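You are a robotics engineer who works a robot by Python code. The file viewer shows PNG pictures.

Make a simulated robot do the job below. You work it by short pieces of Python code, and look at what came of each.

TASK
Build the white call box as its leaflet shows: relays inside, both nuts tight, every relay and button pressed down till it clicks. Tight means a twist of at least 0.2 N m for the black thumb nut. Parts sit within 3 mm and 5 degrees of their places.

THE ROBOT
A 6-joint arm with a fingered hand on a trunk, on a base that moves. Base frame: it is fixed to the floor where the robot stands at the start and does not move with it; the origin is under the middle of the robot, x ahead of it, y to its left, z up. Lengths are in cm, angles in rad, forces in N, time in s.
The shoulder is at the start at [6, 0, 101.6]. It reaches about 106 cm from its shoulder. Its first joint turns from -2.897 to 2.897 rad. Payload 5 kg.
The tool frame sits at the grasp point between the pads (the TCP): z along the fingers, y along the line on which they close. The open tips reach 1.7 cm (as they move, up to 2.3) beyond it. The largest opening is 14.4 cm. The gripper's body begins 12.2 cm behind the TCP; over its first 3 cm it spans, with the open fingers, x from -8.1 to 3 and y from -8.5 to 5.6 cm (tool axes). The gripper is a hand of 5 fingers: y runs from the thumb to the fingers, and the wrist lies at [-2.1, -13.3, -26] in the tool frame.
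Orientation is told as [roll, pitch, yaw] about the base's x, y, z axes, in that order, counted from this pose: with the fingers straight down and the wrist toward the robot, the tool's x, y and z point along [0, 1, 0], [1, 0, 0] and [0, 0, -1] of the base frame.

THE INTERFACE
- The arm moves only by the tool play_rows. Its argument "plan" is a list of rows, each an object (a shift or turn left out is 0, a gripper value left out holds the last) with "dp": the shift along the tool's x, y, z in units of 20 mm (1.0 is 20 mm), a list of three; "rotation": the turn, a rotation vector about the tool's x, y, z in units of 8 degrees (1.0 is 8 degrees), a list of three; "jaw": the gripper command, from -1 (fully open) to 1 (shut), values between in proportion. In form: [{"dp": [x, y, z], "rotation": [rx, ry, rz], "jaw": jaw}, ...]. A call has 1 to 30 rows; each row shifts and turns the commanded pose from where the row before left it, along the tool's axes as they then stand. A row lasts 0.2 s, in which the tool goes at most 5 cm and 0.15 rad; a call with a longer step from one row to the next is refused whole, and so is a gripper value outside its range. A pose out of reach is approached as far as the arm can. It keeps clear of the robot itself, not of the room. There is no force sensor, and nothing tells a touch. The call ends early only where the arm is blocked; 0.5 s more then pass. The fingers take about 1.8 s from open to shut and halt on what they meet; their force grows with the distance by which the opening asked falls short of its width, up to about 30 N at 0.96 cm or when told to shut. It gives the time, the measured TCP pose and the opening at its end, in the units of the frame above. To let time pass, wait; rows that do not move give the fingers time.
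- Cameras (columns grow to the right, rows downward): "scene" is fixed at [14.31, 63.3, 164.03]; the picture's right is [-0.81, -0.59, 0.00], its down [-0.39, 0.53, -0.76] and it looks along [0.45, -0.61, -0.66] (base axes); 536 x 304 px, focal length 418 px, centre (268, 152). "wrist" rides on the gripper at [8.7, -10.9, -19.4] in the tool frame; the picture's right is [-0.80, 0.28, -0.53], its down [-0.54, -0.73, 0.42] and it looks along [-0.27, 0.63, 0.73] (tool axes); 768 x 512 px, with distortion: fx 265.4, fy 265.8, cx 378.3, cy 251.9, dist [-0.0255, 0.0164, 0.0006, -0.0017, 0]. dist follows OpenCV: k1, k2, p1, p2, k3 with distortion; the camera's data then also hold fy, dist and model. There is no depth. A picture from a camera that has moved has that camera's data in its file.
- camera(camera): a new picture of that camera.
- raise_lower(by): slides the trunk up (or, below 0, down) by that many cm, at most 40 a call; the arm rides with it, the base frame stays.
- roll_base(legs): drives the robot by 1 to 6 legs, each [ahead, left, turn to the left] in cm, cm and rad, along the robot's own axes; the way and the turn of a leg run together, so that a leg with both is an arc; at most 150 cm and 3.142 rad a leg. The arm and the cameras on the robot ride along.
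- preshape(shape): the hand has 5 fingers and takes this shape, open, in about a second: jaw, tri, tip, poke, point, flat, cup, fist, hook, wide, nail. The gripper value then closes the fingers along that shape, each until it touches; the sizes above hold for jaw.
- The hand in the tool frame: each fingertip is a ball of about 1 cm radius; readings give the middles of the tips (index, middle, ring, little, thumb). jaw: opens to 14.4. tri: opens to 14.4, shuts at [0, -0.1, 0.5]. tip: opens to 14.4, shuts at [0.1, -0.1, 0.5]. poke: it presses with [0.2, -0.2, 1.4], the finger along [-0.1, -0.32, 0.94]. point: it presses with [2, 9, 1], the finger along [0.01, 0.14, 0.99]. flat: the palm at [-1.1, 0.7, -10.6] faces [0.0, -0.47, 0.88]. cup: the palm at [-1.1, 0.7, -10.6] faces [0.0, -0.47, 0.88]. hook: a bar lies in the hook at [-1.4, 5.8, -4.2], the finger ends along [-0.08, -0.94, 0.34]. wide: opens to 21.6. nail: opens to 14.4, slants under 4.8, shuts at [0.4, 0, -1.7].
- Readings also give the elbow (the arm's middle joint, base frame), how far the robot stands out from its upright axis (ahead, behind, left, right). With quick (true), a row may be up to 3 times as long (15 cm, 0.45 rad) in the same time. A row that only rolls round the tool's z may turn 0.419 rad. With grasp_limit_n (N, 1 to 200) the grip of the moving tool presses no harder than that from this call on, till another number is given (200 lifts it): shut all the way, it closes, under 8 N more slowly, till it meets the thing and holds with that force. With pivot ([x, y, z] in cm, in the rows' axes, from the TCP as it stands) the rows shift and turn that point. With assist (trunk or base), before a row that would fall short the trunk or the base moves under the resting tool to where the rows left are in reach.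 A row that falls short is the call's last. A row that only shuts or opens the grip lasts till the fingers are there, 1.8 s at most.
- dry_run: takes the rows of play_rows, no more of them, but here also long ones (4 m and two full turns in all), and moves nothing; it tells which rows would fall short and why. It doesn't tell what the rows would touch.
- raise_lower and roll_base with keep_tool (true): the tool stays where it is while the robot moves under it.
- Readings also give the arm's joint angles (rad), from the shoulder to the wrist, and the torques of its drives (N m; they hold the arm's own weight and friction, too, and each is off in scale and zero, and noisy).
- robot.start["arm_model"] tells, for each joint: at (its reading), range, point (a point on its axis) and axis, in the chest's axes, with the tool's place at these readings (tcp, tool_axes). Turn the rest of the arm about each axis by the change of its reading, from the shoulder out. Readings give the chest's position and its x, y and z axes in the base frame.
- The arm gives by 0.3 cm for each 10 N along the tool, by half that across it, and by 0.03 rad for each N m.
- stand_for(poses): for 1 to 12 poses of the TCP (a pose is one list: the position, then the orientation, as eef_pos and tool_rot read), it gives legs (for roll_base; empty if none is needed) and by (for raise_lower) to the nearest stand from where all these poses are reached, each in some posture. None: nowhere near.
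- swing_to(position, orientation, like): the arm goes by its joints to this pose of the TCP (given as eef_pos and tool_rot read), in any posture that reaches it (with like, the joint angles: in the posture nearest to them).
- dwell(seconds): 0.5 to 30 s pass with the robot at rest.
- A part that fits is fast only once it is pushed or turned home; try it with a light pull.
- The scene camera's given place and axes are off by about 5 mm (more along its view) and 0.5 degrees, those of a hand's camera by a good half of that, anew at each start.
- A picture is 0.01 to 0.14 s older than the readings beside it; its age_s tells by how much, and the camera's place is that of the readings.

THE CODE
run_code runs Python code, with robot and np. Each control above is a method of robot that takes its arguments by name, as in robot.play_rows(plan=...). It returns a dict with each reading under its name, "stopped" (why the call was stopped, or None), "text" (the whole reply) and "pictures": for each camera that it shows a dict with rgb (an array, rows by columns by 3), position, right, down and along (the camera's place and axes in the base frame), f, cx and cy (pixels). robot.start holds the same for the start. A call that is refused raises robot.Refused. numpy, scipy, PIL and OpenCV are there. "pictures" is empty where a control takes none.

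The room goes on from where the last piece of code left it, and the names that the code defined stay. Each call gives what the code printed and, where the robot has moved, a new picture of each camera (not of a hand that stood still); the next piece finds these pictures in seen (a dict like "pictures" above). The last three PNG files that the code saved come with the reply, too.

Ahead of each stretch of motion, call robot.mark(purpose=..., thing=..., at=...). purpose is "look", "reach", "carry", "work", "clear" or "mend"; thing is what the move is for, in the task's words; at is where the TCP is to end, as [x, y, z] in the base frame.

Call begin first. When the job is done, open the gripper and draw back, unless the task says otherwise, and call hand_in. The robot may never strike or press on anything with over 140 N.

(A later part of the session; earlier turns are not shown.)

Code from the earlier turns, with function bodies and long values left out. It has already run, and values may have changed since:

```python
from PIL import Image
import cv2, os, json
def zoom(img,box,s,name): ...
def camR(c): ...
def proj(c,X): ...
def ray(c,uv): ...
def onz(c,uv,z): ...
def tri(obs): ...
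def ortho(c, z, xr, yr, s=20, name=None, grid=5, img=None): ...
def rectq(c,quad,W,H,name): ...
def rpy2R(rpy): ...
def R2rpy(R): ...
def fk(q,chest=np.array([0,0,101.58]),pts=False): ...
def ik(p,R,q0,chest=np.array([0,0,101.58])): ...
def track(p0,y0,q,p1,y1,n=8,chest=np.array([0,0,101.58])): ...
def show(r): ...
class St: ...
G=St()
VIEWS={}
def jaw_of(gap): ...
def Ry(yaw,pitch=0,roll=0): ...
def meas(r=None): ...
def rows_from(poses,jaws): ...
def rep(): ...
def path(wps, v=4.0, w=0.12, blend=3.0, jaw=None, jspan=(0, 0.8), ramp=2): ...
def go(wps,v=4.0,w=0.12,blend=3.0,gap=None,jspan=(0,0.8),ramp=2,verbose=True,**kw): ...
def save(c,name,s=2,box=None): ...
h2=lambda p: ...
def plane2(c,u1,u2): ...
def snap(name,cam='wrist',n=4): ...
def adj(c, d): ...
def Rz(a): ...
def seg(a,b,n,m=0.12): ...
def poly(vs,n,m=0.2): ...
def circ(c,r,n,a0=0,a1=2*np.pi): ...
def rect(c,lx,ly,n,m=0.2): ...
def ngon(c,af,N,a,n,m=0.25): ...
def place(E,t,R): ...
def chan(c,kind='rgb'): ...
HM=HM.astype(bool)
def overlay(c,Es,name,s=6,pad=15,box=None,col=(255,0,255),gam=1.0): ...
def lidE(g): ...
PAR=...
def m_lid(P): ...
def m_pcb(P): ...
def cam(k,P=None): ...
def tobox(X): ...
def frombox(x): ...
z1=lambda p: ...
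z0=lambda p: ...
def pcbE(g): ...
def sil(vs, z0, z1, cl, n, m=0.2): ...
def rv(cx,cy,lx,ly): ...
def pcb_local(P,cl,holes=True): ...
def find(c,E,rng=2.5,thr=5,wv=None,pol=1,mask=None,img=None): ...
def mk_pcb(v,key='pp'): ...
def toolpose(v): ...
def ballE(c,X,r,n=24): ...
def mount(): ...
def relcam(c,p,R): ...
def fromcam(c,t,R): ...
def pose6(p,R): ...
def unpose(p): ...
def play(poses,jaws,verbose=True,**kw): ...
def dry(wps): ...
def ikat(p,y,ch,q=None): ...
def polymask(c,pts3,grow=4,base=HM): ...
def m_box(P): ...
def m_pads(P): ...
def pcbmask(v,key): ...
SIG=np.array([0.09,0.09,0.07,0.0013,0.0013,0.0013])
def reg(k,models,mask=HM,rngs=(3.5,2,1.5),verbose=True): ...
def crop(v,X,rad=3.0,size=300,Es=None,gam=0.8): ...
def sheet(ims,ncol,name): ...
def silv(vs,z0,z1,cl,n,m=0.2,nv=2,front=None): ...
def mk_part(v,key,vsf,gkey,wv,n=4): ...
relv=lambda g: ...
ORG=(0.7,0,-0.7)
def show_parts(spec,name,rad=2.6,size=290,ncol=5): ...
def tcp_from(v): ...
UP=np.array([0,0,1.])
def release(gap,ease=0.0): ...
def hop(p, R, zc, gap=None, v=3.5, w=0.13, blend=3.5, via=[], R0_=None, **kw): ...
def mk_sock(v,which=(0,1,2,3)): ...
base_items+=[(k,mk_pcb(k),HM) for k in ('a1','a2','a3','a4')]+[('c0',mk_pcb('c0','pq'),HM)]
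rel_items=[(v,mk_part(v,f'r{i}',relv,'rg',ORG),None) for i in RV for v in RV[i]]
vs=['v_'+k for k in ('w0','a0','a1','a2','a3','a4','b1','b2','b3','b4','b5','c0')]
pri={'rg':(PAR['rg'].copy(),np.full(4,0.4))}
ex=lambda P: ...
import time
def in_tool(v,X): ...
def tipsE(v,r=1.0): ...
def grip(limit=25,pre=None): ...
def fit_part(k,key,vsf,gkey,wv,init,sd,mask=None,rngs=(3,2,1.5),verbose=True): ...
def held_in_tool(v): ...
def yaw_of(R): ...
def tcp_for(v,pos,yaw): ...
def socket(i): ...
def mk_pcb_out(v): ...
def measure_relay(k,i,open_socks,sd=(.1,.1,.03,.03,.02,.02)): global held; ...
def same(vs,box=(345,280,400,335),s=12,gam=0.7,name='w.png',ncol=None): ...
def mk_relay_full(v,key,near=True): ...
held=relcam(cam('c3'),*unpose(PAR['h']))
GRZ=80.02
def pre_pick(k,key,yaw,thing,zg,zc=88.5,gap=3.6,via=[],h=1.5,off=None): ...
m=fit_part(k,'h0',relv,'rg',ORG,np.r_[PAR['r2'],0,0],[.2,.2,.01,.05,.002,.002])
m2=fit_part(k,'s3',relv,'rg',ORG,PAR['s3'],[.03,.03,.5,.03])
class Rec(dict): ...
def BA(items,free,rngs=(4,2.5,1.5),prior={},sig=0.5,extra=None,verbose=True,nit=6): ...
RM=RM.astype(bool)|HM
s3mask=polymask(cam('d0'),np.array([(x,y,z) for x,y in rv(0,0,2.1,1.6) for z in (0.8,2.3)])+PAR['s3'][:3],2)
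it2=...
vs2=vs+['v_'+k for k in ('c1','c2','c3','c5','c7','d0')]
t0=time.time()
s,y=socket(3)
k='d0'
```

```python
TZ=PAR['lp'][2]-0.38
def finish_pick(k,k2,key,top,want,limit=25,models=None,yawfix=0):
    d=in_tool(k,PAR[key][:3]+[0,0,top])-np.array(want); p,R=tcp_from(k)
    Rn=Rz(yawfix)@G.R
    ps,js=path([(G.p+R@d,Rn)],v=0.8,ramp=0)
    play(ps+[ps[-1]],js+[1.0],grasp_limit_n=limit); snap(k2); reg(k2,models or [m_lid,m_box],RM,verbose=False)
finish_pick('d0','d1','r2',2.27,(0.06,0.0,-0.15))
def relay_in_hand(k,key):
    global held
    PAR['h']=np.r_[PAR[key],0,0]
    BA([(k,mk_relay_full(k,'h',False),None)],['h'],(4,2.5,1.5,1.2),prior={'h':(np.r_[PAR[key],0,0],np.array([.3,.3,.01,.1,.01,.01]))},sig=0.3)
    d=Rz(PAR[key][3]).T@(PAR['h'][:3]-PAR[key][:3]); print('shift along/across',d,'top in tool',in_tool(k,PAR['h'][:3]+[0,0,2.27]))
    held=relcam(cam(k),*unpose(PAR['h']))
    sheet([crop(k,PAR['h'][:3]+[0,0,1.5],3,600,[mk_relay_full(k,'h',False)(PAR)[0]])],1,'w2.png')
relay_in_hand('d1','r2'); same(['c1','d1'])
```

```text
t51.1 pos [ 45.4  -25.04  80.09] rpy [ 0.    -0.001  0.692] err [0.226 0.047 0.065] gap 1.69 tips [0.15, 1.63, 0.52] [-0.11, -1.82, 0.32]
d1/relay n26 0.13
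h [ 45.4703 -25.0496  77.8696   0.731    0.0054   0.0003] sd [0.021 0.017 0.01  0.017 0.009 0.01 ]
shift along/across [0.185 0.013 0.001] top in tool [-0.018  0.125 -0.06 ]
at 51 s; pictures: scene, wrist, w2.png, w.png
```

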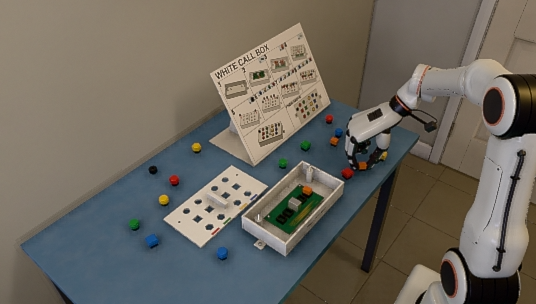

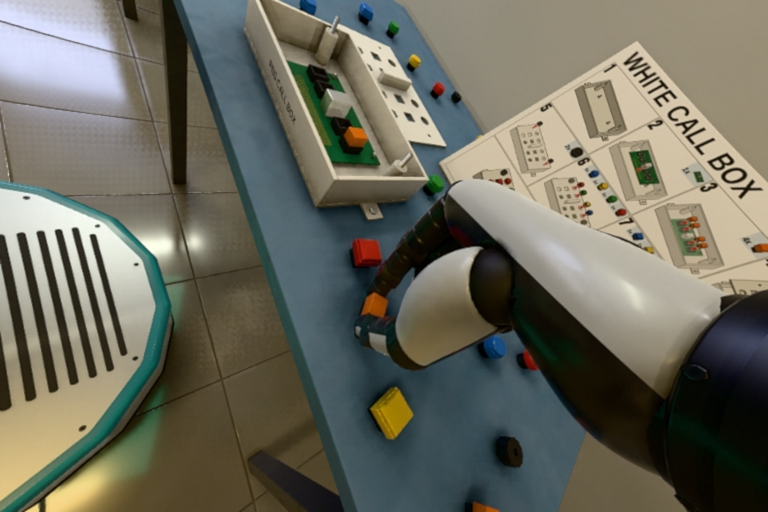

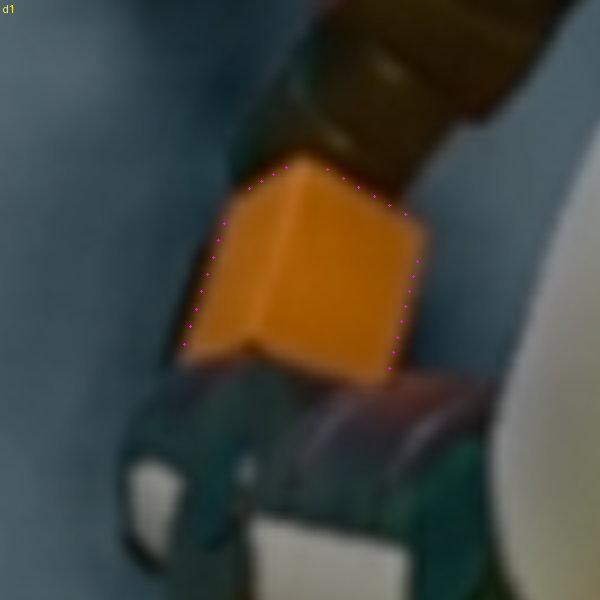

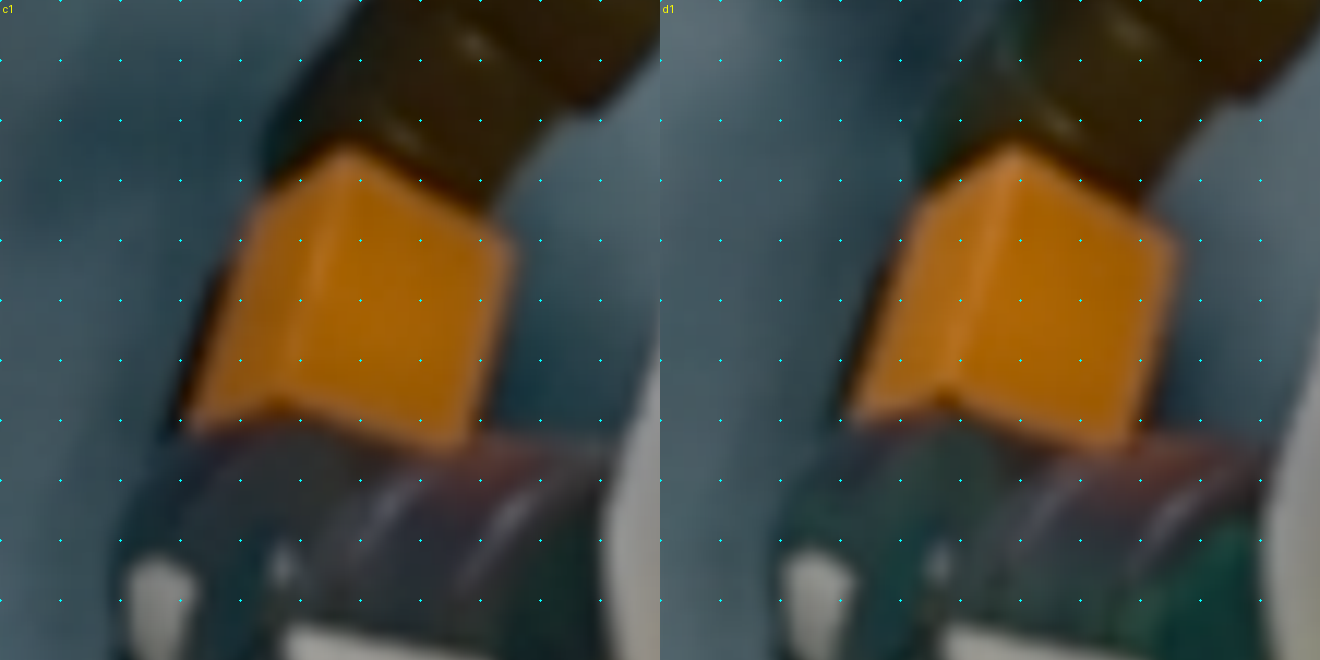

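```python
def measure_relay(k,i,open_socks,sd=(.1,.1,.03,.03,.01,.01),filled=(),fitpq=False,pic=True):
    global held
    snap(k); PAR['v_'+k]=np.zeros(6); p,R=fromcam(cam(k),*held)
    cube=np.array([(x,y,z) for x,y in rv(0,0,2.1,1.6) for z in (0,2.3)])
    mk=polymask(cam(k),cube@R.T+p,3)
    for j in filled: mk=polymask(cam(k),cube+socket(j)[0]-[0,0,0.85],2,mk)
    its=[(k,m_lid,mk),(k,m_box,mk)]
    BA(its,['v_'+k],(3.5,2,1.3),prior={'v_'+k:(np.zeros(6),SIG*1.3)},verbose=False)
    if fitpq:
        q0=PAR['pq'].copy()
        BA(([(k,mk_sock(k,open_socks),mk)] if open_socks else [])+[(k,mk_pcb_out(k),mk)],['pq'],(2,1.3),prior={'pq':(q0,np.array([.1,.1,.001,.01]))},verbose=False); print('board moved',PAR['pq']-q0)
    PAR['h']=pose6(*fromcam(cam(k),*held)); h0=PAR['h'].copy()
    BA([(k,mk_relay_full(k,'h',False),None)],['h'],(2.5,1.5,1.2),prior={'h':(h0,np.array(sd))},sig=0.3,verbose=False)
    s,y=socket(i); print('moved in hand',PAR['h']-h0); print('relay-socket',PAR['h'][:3]-s,'yaw %.3f'%(PAR['h'][3]-y),'true-cmd',tcp_from(k)[0]-G.p,'torq',G.r['joint torques'])
    if pic: sheet([crop(k,PAR['h'][:3]+[0,0,1],4.5,600,[mk_relay_full(k,'h',False)(PAR)[0],mk_sock(k)(PAR)[0]],gam=0.7),crop(k,PAR['h'][:3]+[0,0,1],4.5,600,gam=0.7)],2,'w.png')
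    return PAR['h'][:3]-s,PAR['h'][3]-y
AIM=np.array([0.07,-0.03,0])
def carry_relay(kh,k,i,open_socks,filled,via=[]):
    G.off=np.array([-0.09,0.16,-0.1])
    s,y=socket(i); p,R=tcp_for(kh,s+AIM+[0,0,0.5],y)
    robot.mark(purpose='carry',thing='orange relay',at=(p-[0,0,1.6]).tolist())
    hop(p,R,88.5,via=via); return measure_relay(k,i,open_socks,filled=filled,fitpq=True)
e,ey=carry_relay('d1','d2',2,(0,1),(3,))
```

```text
t54.0 pos [52.92 -3.42 83.05] rpy [-0.003  0.004 -0.088] err [0.147 0.134 0.133] gap 1.67 tips [0.15, 1.63, 0.52] [-0.11, -1.82, 0.32]
board moved [-0.061  0.008  0.     0.002]
moved in hand [-0.033 -0.014  0.004 -0.011  0.003 -0.001]
relay-socket [ 0.353 -0.014  0.662] yaw -0.012 true-cmd [0.18  0.197 0.059] torq [0.62, -13.55, 0.01, -17.11, 0.27, -2.07, -0.07]
at 54 s; pictures: scene, wrist, w.png
```

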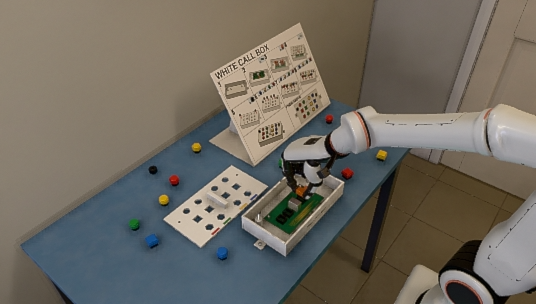

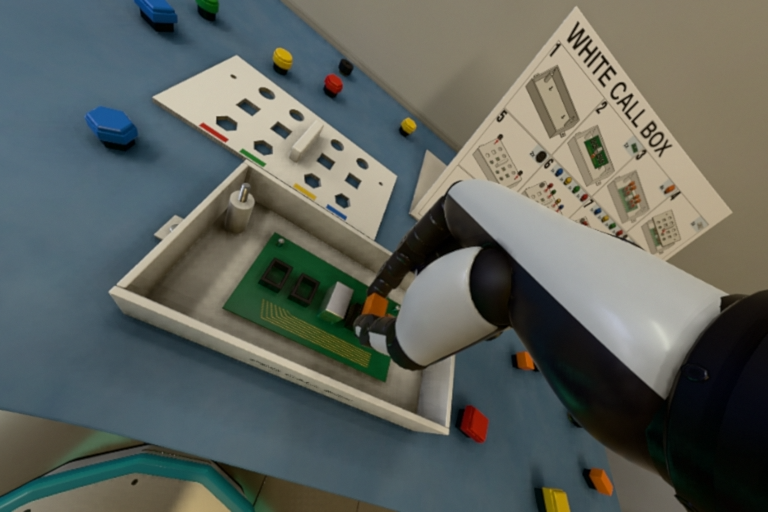

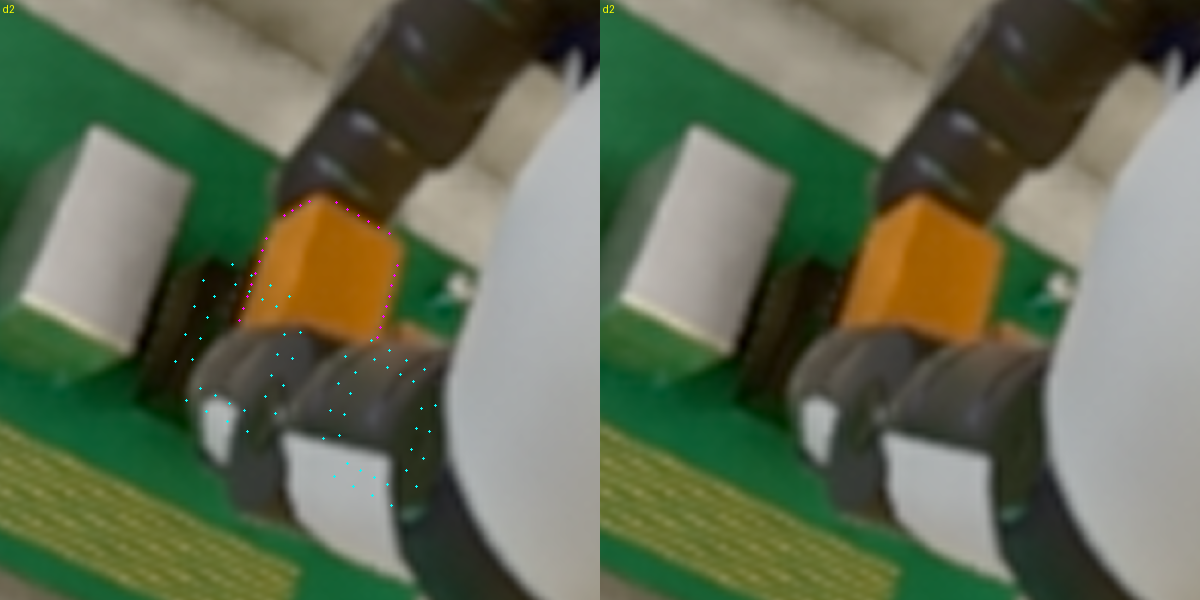

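```python
def insert(e,ey,aim,depth,z_mouth=0.15,v=0.45):
    lat=(aim-e)*[1,1,0]; R=Rz(-ey)@G.R
    p1=G.p+lat+UP*min(0,z_mouth+0.1-e[2]); p2=G.p+lat+UP*(depth-e[2])
    n=int(np.ceil((p1[2]-p2[2])/v)); ps=[(p1,R),(p1-UP*0.05,R)]+[(p1+(p2-p1)*(j+1)/n,R) for j in range(n)]
    play(ps,[None]*len(ps))
def seat_relay(k,i,open_socks,filled,e,ey):
    robot.mark(purpose='work',thing='orange relay',at=(G.p-[0,0,e[2]+1.1]).tolist())
    insert(e,ey,AIM,-0.85)
    e,ey=measure_relay(k+'a',i,open_socks,filled=filled,pic=False)
    if e[2]>-0.35: print('NOT IN'); return
    go([(G.p+[-0.1,0,-1.3],G.R)],v=0.35,ramp=0)
    e,ey=measure_relay(k+'b',i,open_socks,filled=filled)
seat_relay('d3',2,(0,1),(3,),e,ey)
```

```text
t55.4 pos [52.61 -3.61 82.17] rpy [-0.002 -0.004 -0.078] err [ 0.12  -0.04   0.765] gap 1.76 tips [0.15, 1.63, 0.52] [0.04, -2.03, 0.29]
moved in hand [ 0.003 -0.047  0.008 -0.006  0.004 -0.   ]
relay-socket [ 0.113 -0.145 -0.129] yaw 0.001 true-cmd [0.167 0.116 0.774] torq [1.58, -5.39, 0.16, -8.72, -0.81, -1.27, -0.33]
NOT IN
at 55 s; pictures: scene, wrist
```

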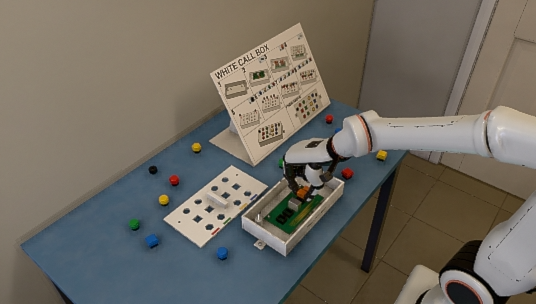

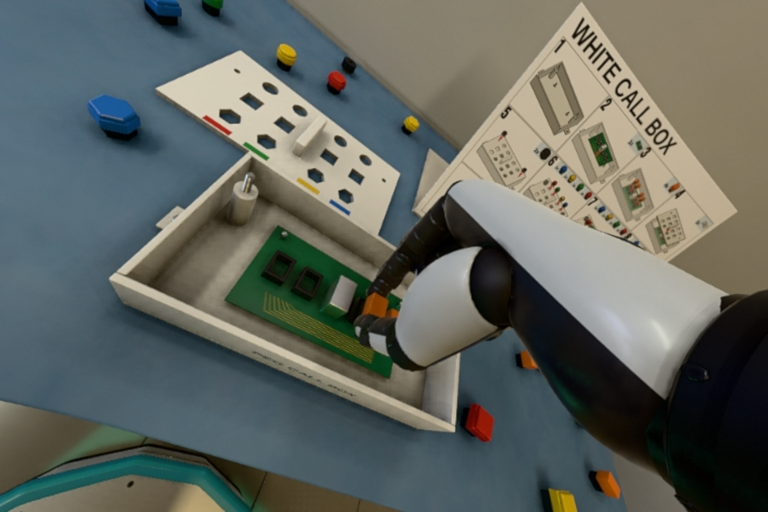

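```python
e,ey=measure_relay('d3a',2,(0,1),filled=(3,),fitpq=True)
for k in ('c3','c4','c7'):
    PAR['v_'+k]=PAR.get('v_'+k); reg(k,[m_lid,m_box],RM,verbose=False)
    PAR['h']=pose6(*fromcam(cam(k),*held)); h0=PAR['h'].copy()
    BA([(k,mk_relay_full(k,'h',False),None)],['h'],(2.5,1.5,1.2),prior={'h':(h0,np.array((.1,.1,.01,.03,.01,.01)))},sig=0.3,verbose=False)
    q0=PAR['pq'].copy()
    BA([(k,mk_sock(k,(0,1,2)),RM),(k,mk_pcb_out(k),RM)],['pq'],(2,1.3),prior={'pq':(q0,np.array([.1,.1,.001,.01]))},verbose=False)
    print(k,PAR['h'][:3]-socket(3)[0],'board',PAR['pq']-q0); PAR['pq']=q0
same(['c4','d2','d3a'],box=(335,280,405,345),s=7,name='w2.png',gam=0.55)
```

```text
board moved [ 0.004 -0.003  0.     0.001]
moved in hand [ 0.004 -0.044  0.009 -0.006  0.004 -0.001]
relay-socket [ 0.106 -0.14  -0.129] yaw 0.001 true-cmd [0.166 0.116 0.773] torq [1.58, -5.39, 0.16, -8.72, -0.81, -1.27, -0.33]
c3 [ 0.012 -0.011  0.233] board [ 0.068  0.013  0.    -0.003]
c4 [ 0.149 -0.051 -0.51 ] board [ 0.038 -0.01  -0.    -0.004]
c7 [ 0.198 -0.064 -1.123] board [ 0.035 -0.016  0.    -0.005]
at 55 s; pictures: w.png, w2.png
```

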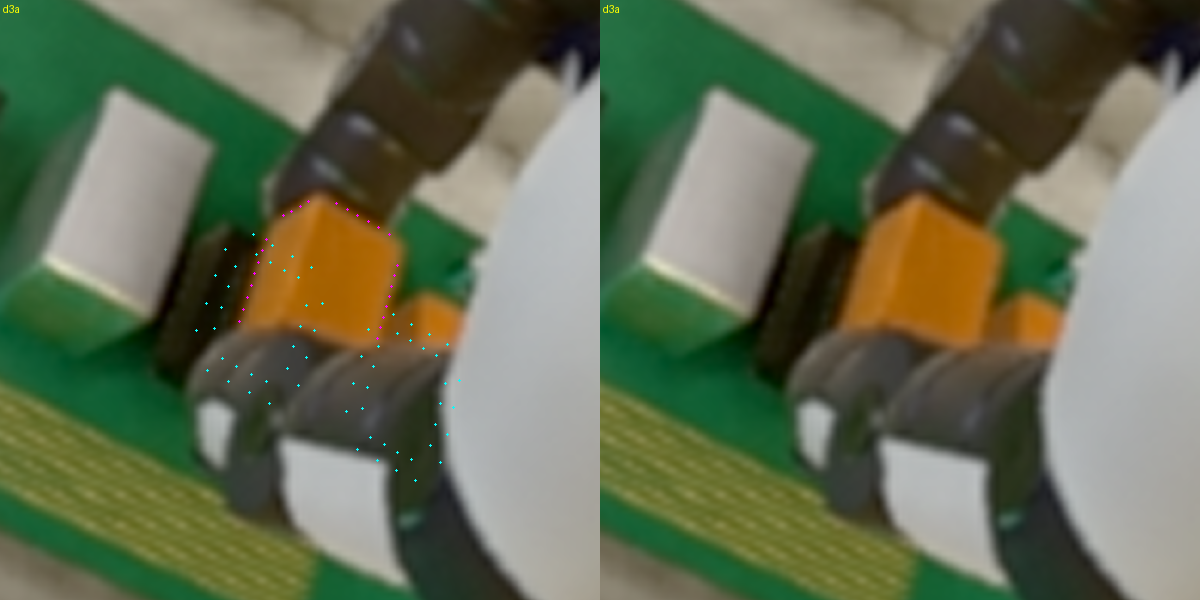

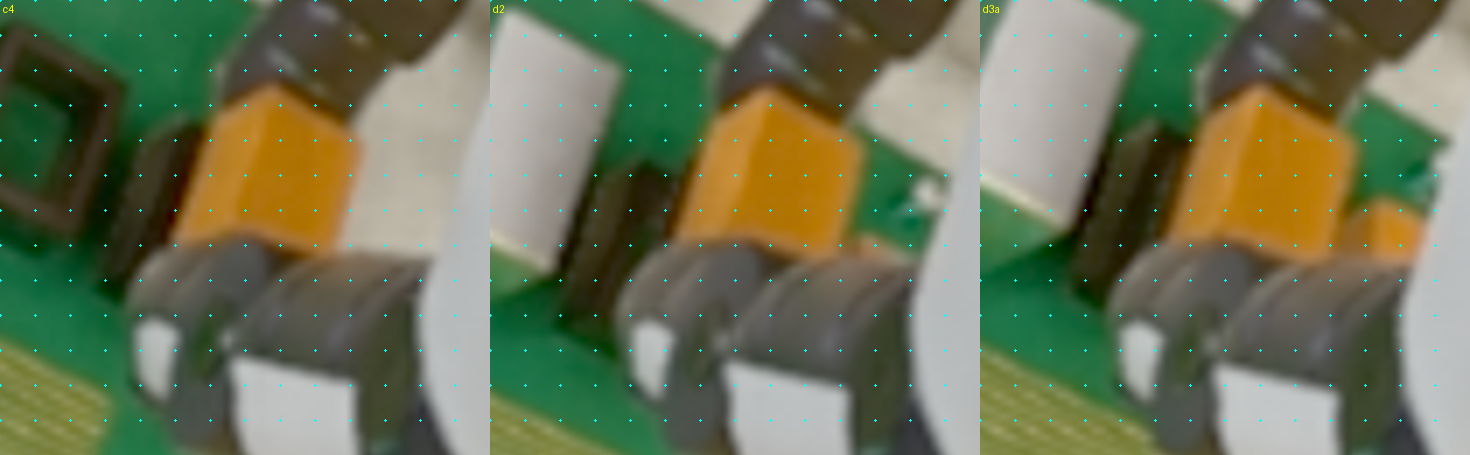

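```python
robot.mark(purpose='mend',thing='orange relay',at=(G.p+[0.03,0.05,0.85]).tolist())
go([(G.p+[0.03,0.05,0.85],G.R)],v=0.5,ramp=0)
e,ey=measure_relay('d4',2,(0,1),filled=(3,),fitpq=True)
```

```text
t56.1 pos [52.75 -3.53 82.1 ] rpy [-0.002 -0.001 -0.075] err [ 0.23  -0.01  -0.155] gap 1.73 tips [0.15, 1.63, 0.52] [-0.02, -1.91, 0.28]
board moved [ 0.055 -0.009  0.     0.002]
moved in hand [-0.021 -0.001  0.008 -0.018  0.006 -0.002]
relay-socket [ 0.048 -0.052 -0.423] yaw -0.013 true-cmd [ 0.175  0.1   -0.369] torq [1.26, -13.28, 0.42, -17.06, -0.22, -1.59, -0.18]
at 56 s; pictures: scene, wrist, w.png
```

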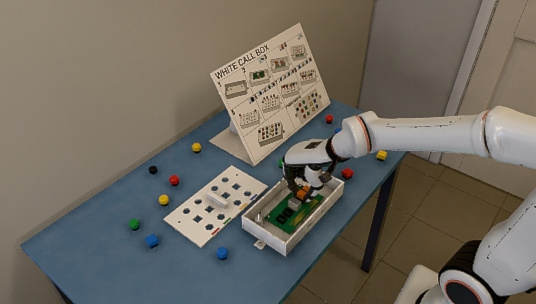

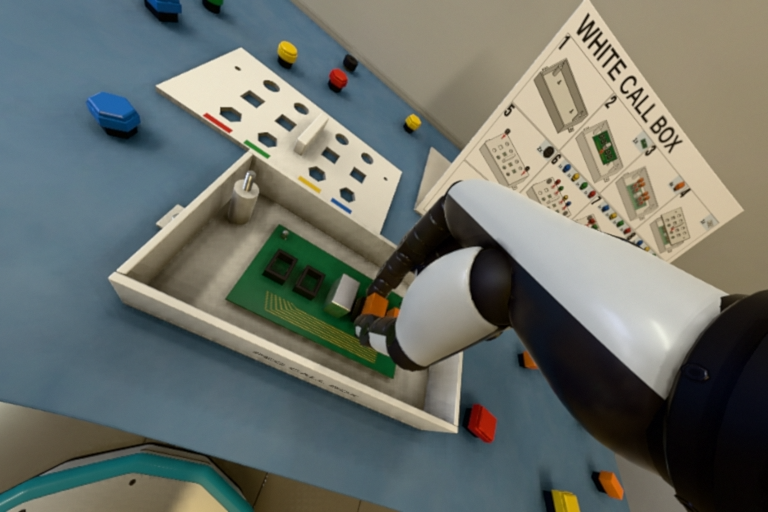

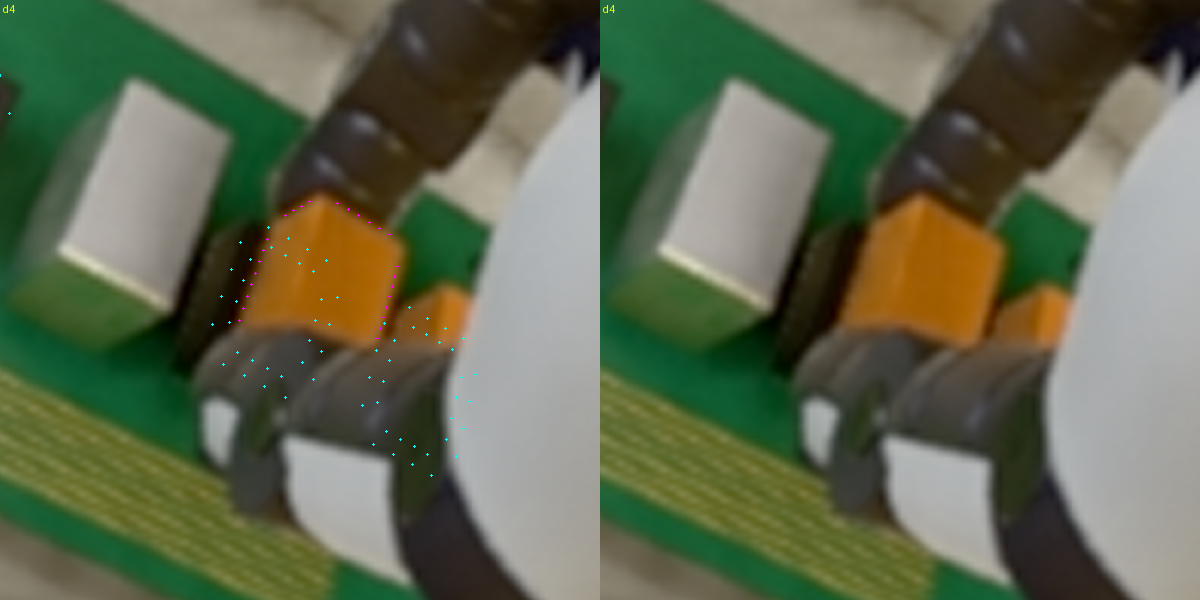

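```python
robot.mark(purpose='work',thing='orange relay',at=[52.65,-3.45,81.25])
go([(G.p+[-0.08,0.02,-2.1],G.R)],v=0.35,ramp=0)
e,ey=measure_relay('d5',2,(0,1),filled=(3,),fitpq=True); print(tcp_from('d5')[0],tcp_from('c7')[0])
```

```text
t57.7 pos [52.8  -3.53 81.13] rpy [-0.001 -0.006 -0.078] err [ 0.36  -0.03   0.975] gap 1.8 tips [0.19, 1.48, 0.49] [-0.02, -1.91, 0.28]
board moved [-0.052  0.009  0.    -0.001]
moved in hand [ 0.053 -0.045  0.016 -0.001  0.006  0.001]
relay-socket [ 0.215 -0.088 -1.189] yaw 0.004 true-cmd [0.278 0.1   0.957] torq [-0.49, -4.56, -0.16, -8.07, -0.44, -0.68, -0.25]
[52.718 -3.4   81.112] [52.665 -6.326 81.193]
at 58 s; pictures: scene, wrist, w.png
```

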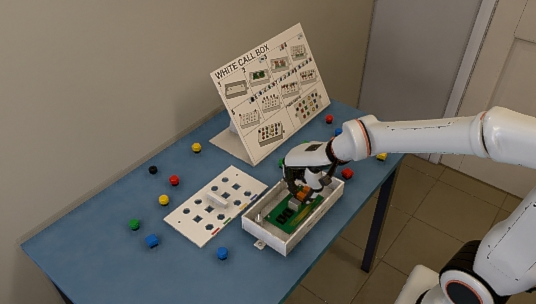

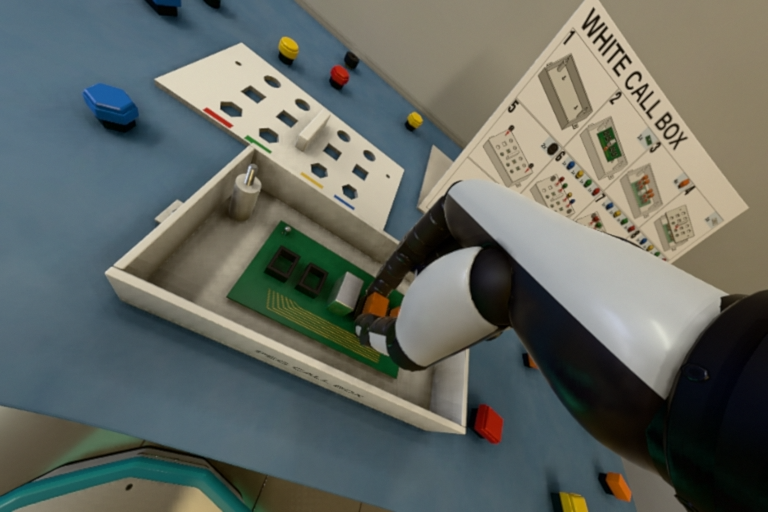

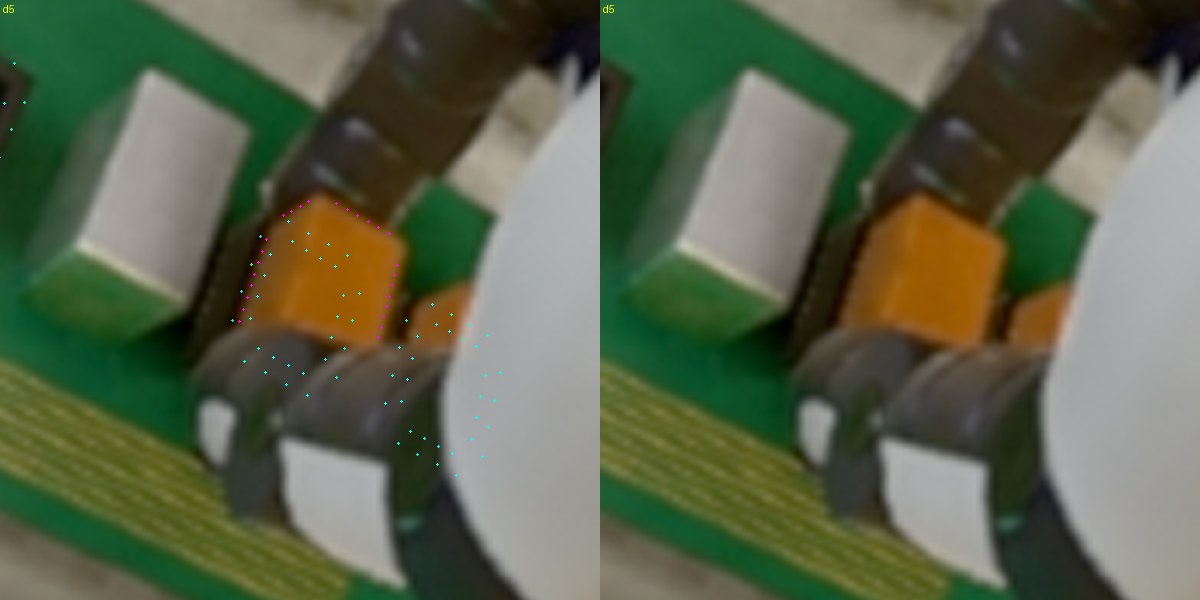

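```python
robot.mark(purpose='clear',thing='orange relay',at=[52.7,-3.4,88])
release(3.6,0.95)
G.off=np.array([0.1,0.05,0.0])
pre_pick('e0','r1',PAR['r1'][3],'orange relay',GRZ)
def refit_pick(k,key,vsf,gkey,wv,top,models=None):
    reg(k,models or [m_lid,m_box],verbose=False); old=PAR[key].copy()
    m=fit_part(k,key,vsf,gkey,wv,old,[.15,.15,.002,.03],verbose=False); print('refit',PAR[key]-old,'in tool',in_tool(k,PAR[key][:3]+[0,0,top]),'true-cmd',tcp_from(k)[0]-G.p); return m
m=refit_pick('e0','r1',relv,'rg',ORG,2.27)
k='e0'
for i in (2,3):
    s,y=socket(i); PAR[f's{i}']=np.r_[s[:2],79.2,y]
ms=[fit_part(k,f's{i}',relv,'rg',ORG,PAR[f's{i}'],[.03,.03,.5,.03]) for i in (2,3)]
sheet([crop(k,PAR['r1'][:3]+[0,0,1.5],3.5,600,[m(PAR)[0]]),crop(k,PAR['s3'][:3]+[0,1.4,1.5],4,600,[x(PAR)[0] for x in ms],gam=0.6)],2,'w.png')
```

```text
t63.0 pos [ 57.65 -30.85  81.49] rpy [-0.004  0.003  0.059] err [ 0.135 -0.446 -0.03 ] gap 3.54 tips [0.07, 2.73, 0.61] [0.01, -2.91, 0.37]
refit [-0.044  0.032  0.     0.004] in tool [ 0.384 -0.069  1.277] true-cmd [ 0.147 -0.253 -0.104]
e0/s2 n0 0.00
s2 [52.6927 -3.3838 79.2    -0.0454] sd [0.03  0.03  0.471 0.03 ]
e0/s3 n9 0.15
s3 [52.5783 -6.1859 79.2739 -0.0216] sd [0.017 0.027 0.04  0.02 ]
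at 63 s; pictures: scene, wrist, w.png
```

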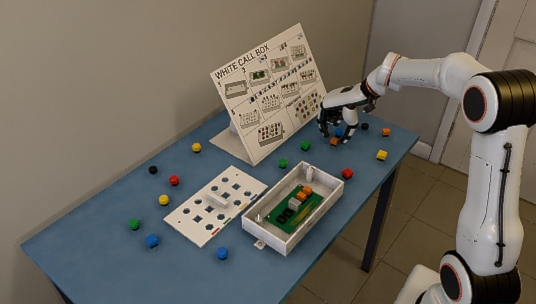

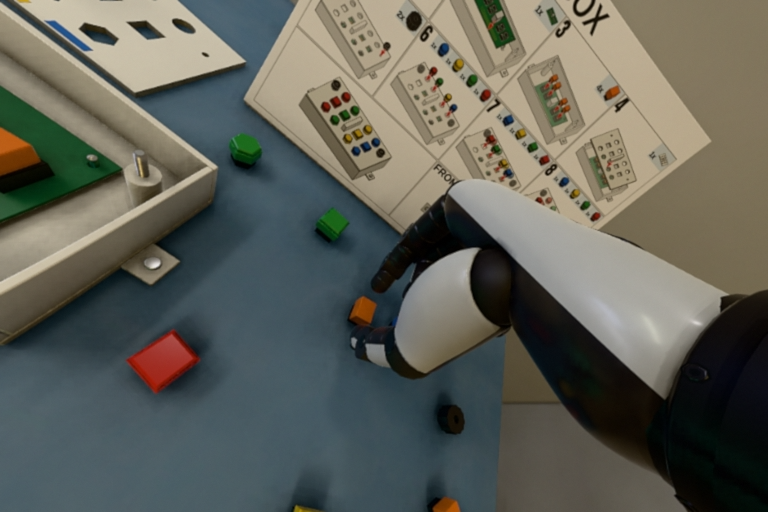

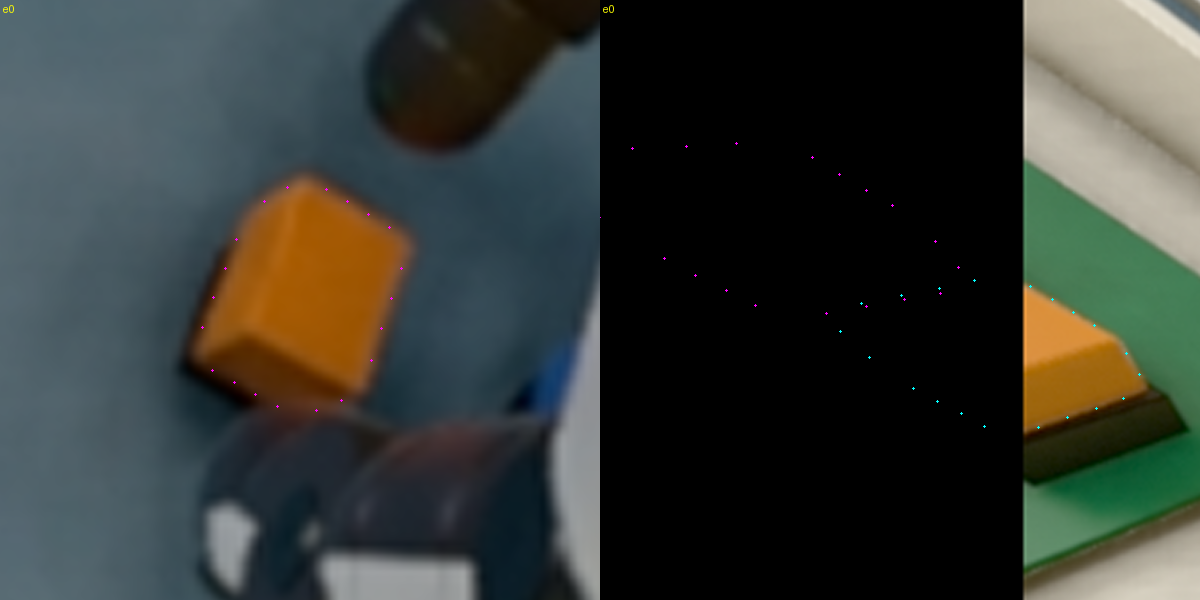

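```python
finish_pick('e0','e1','r1',2.27,(0.06,0.05,-0.15))
relay_in_hand('e1','r1')
AIM=np.array([0.03,0.0,0])
def carry_relay(kh,k,i,open_socks,filled,via=[]):
    G.off=np.array([0.08,0.16,-0.02])
    s,y=socket(i); p,R=tcp_for(kh,s+AIM+[0,0,0.45],y)
    robot.mark(purpose='carry',thing='orange relay',at=(p-[0,0,1.4]).tolist())
    hop(p,R,88.5,via=via); return measure_relay(k,i,open_socks,filled=filled,fitpq=True)
e,ey=carry_relay('e1','e2',1,(0,),(2,3))
# leaflet, rectified
c=cam('e0'); A=np.array([72.2,-7.7,78.2]); 
LB=[tri([(cam('e0'),(244,101)),(cam('a1'),h2((648,482)))])[0],tri([(cam('e0'),(711,141)),(cam('b3'),(749,233)),(cam('c2'),(726,206))])[0],tri([(cam('a1'),h2((908,145))),(cam('b3'),(595,35)),(cam('c0'),(654,33))])[0]]
print(LB)
def leaf(v,name):
    o=LB[2]; ux=LB[1]-LB[2]; uy=LB[0]-LB[2]
    a,b=np.meshgrid(np.linspace(0,1,1500),np.linspace(0,1,1080)); uv=proj(cam(v),o+a[...,None]*ux+b[...,None]*uy).astype(np.float32)
    Image.fromarray(cv2.remap(VIEWS[v]['rgb'],uv[...,0],uv[...,1],cv2.INTER_CUBIC)).save(name)
leaf('e0','s.png')
```

```text
t65.2 pos [ 57.45 -30.17  80.22] rpy [-0.004  0.003  0.059] err [ 0.075 -0.077  0.128] gap 1.54 tips [0.06, 1.54, 0.62] [0.06, -2.05, 0.38]
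e1/relay n26 0.14
h [ 57.4948 -30.3154  77.8689   0.0656   0.0035   0.0013] sd [0.021 0.016 0.01  0.017 0.009 0.01 ]
shift along/across [-0.075 -0.028  0.001] top in tool [-0.193  0.012  0.037]
t69.3 pos [53.01  2.73 83.08] rpy [-0.001  0.001 -0.051] err [0.103 0.088 0.196] gap 1.54 tips [0.06, 1.54, 0.62] [0.06, -2.05, 0.38]
board moved [ 0.015  0.005 -0.     0.   ]
moved in hand [-0.004  0.04  -0.001  0.    -0.001  0.001]
relay-socket [0.081 0.042 0.555] yaw 0.003 true-cmd [0.151 0.167 0.085] torq [0.41, -12.88, 0.5, -17.54, 0.03, -2.06, -0.05]
[array([72.013, -7.618, 77.93 ]), array([ 84.466, -50.154, 104.086]), array([ 86.859,  -8.363, 104.193])]
at 69 s; pictures: scene, wrist, w2.png, w.png, s.png
```

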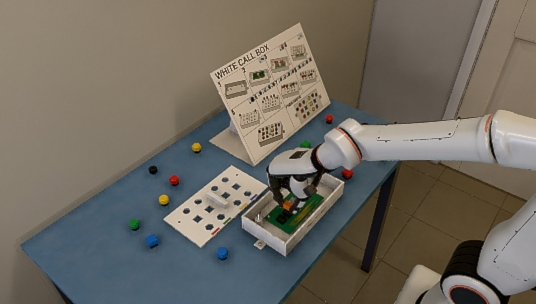

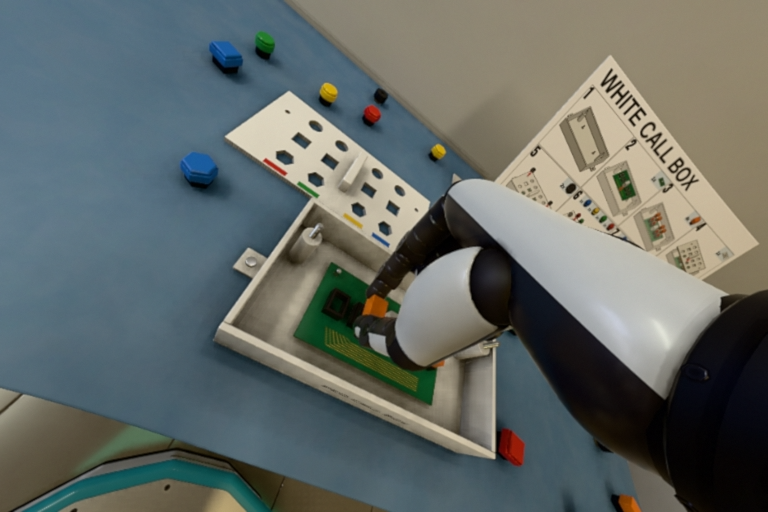

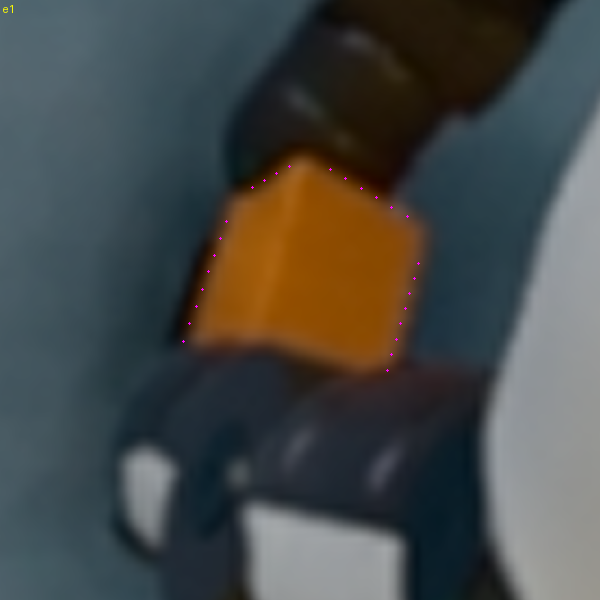

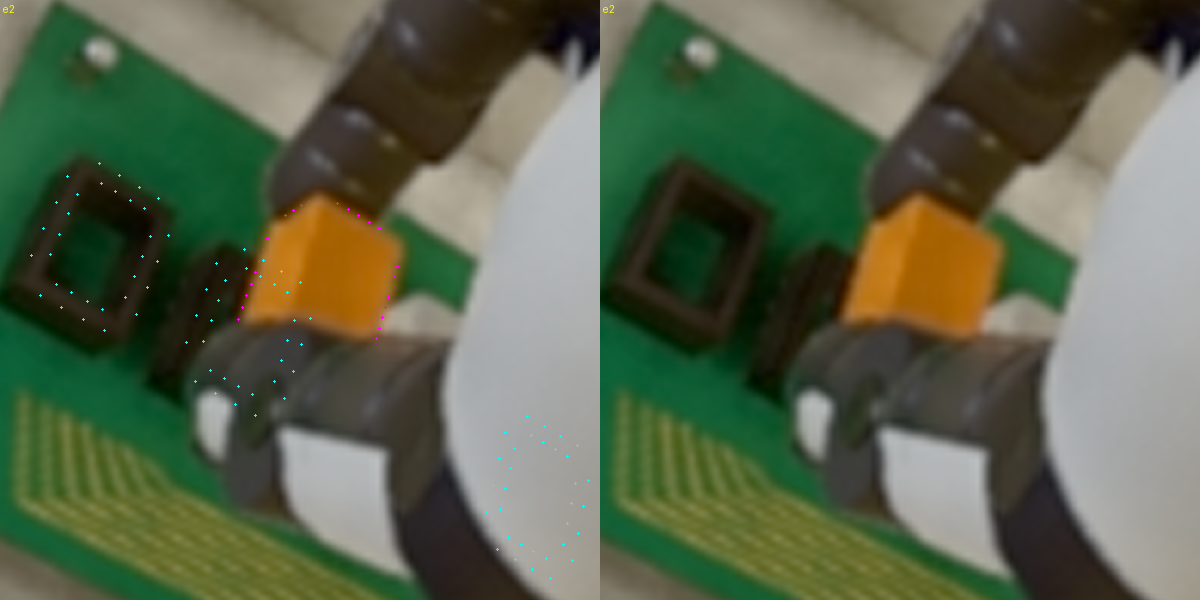

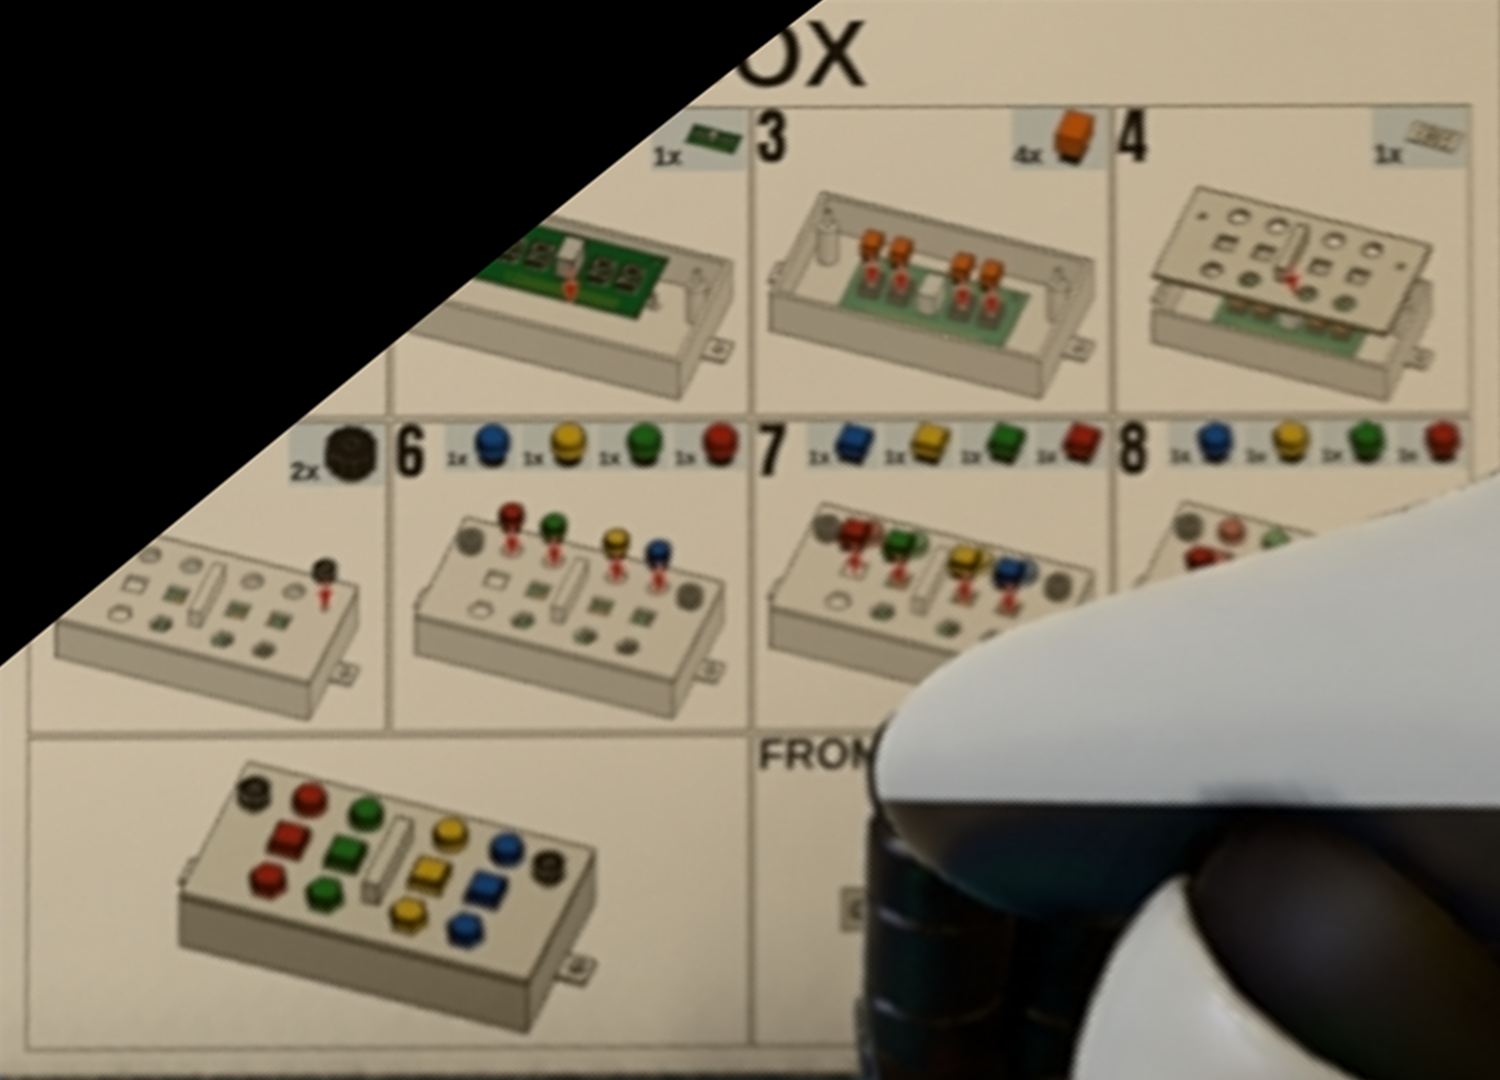

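```python
def insert(e,ey,aim,depth,z_mouth=0.15,v=0.2):
    lat=(aim-e)*[1,1,0]; R=Rz(-ey)@G.R
    p1=G.p+lat+UP*min(0,z_mouth+0.1-e[2]); p2=G.p+lat+UP*(depth-e[2])
    n=int(np.ceil((p1[2]-p2[2])/v)); ps=[(p1,R)]+[(p1+(p2-p1)*(j+1)/n,R) for j in range(n)]
    play(ps,[None]*len(ps))
def seat_relay(k,i,open_socks,filled,e,ey):
    robot.mark(purpose='work',thing='orange relay',at=(G.p-[0,0,e[2]+1.1]).tolist())
    insert(e,ey,AIM,-0.5)
    e,ey=measure_relay(k+'a',i,open_socks,filled=filled,pic=False)
    if e[2]>-0.22: print('NOT IN'); return e,ey
    go([(G.p+[-0.1,0.02,-1.65],G.R)],v=0.35,ramp=0)
    return measure_relay(k+'b',i,open_socks,filled=filled)
e,ey=seat_relay('e3',1,(0,),(2,3),e,ey)
```

```text
t70.6 pos [53.12  2.48 81.99] rpy [-0.001 -0.001 -0.061] err [ 0.264 -0.12   0.161] gap 1.55 tips [0.06, 1.54, 0.62] [0.08, -1.99, 0.38]
moved in hand [ 0.021  0.065  0.004 -0.013  0.002 -0.   ]
relay-socket [ 0.114 -0.05  -0.342] yaw -0.020 true-cmd [0.208 0.089 0.239] torq [1.18, -10.84, 0.28, -14.72, -0.24, -1.52, -0.23]
t72.0 pos [53.1   2.54 81.3 ] rpy [ 0.    -0.008 -0.062] err [ 0.344 -0.08   1.121] gap 1.6 tips [0.41, 1.58, 0.58] [0.23, -1.94, 0.22]
moved in hand [ 0.109  0.075  0.01  -0.003  0.002  0.001]
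relay-socket [ 0.208 -0.081 -1.193] yaw -0.010 true-cmd [0.293 0.03  1.031] torq [-1.11, -4.41, 0.31, -6.37, -0.4, -0.15, -0.27]
at 72 s; pictures: scene, wrist, w.png
```

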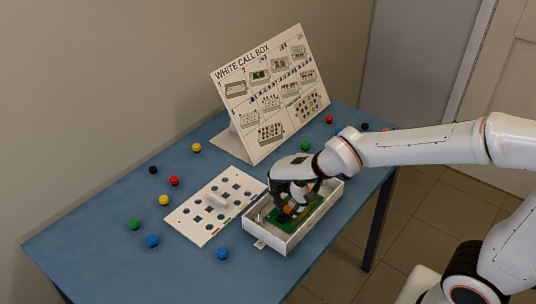

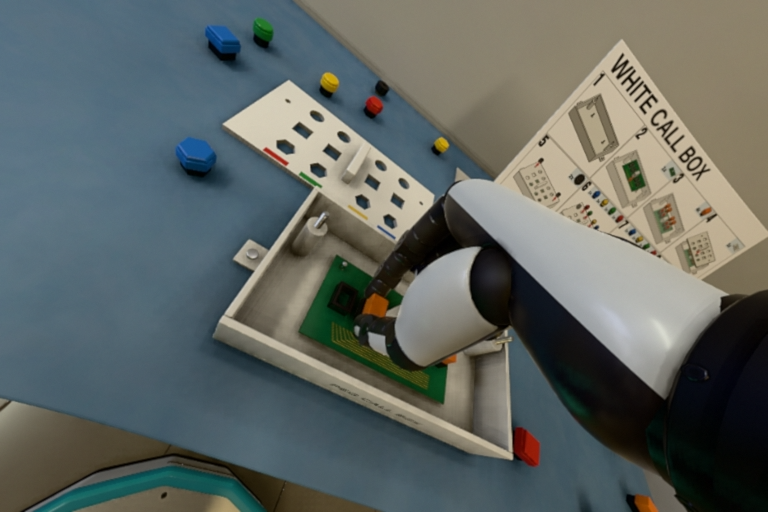

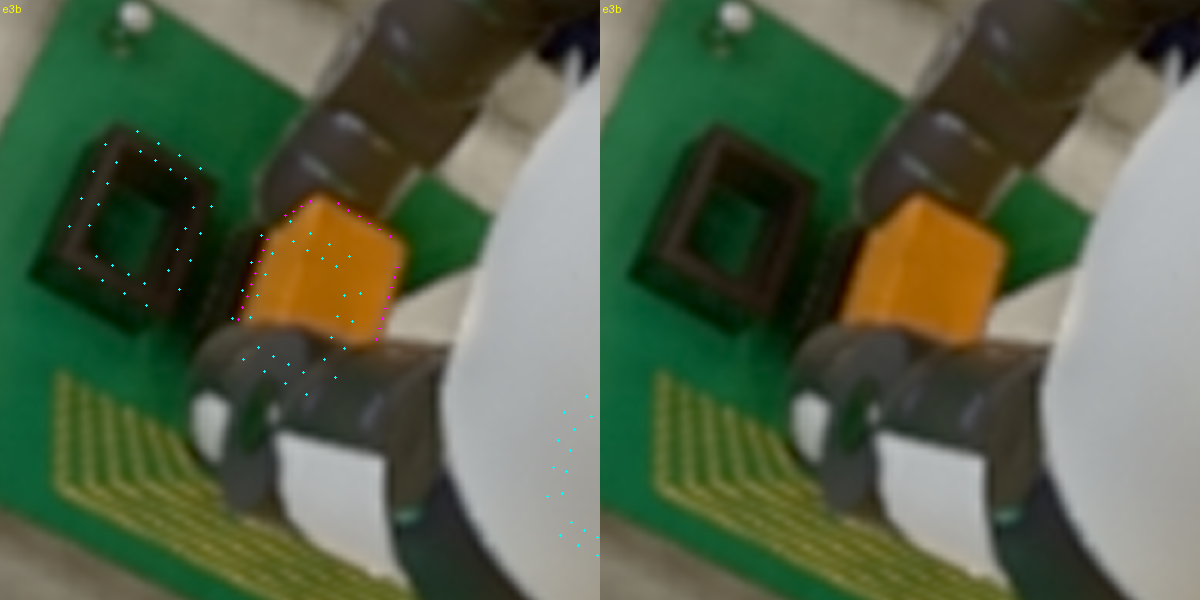

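```python
def check(poses):
    t=robot.dry_run(plan=rows_from(poses[:30],[None]*len(poses[:30])))['text']
    if 'every row is in reach' not in t: print(t); raise RuntimeError('dry run')
def hop(p,R,zc,gap=None,v=3.5,w=0.13,blend=3.5,via=[],jspan=(0,0.8),**kw):
    p=np.array(p,float); a=np.r_[G.p[:2],max(zc,G.p[2]+0.01)]; b=np.r_[p[:2],max(zc,p[2]+0.01)]
    poses,jaws=path([(a,G.R)]+via+[(b,R),(p,R)],v,w,blend,None if gap is None else jaw_of(gap),jspan)
    check(poses); return play(poses,jaws,**kw)
def offs(p): return np.array([0.12,0.12+0.011*p[1],0.0])
robot.mark(purpose='clear',thing='orange relay',at=[53,2.6,88])
release(3.6,1.0)
G.off=offs(PAR['r3'])
pre_pick('f0','r3',PAR['r3'][3],'orange relay',GRZ)
m=refit_pick('f0','r3',relv,'rg',ORG,2.27); print(G.r['joint angles'])
k='f0'
for i in (1,2,3):
    s,y=socket(i); PAR[f's{i}']=np.r_[s[:2],79.2,y]
sheet([crop(k,PAR['r3'][:3]+[0,0,1.5],3.5,600,[m(PAR)[0]]),crop(k,PAR['s2'][:3]+[0,1.4,1.5],7,600,[mk_part(k,f's{i}',relv,'rg',ORG)(PAR)[0] for i in (1,2,3)],gam=0.6)],2,'w.png')
```

```text
t78.5 pos [ 46.35 -43.68  81.47] rpy [0.005 0.003 0.713] err [-0.005  0.14  -0.05 ] gap 3.85 tips [0.01, 2.98, 0.6] [0.12, -2.87, 0.41]
refit [ 0.06  -0.064  0.     0.003] in tool [-0.432 -0.234  1.35 ] true-cmd [ 0.052  0.077 -0.03 ]
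[1.086, 0.604, 0.0, 1.302, 0.099, 1.728, -2.48]
at 79 s; pictures: scene, wrist, w.png
```

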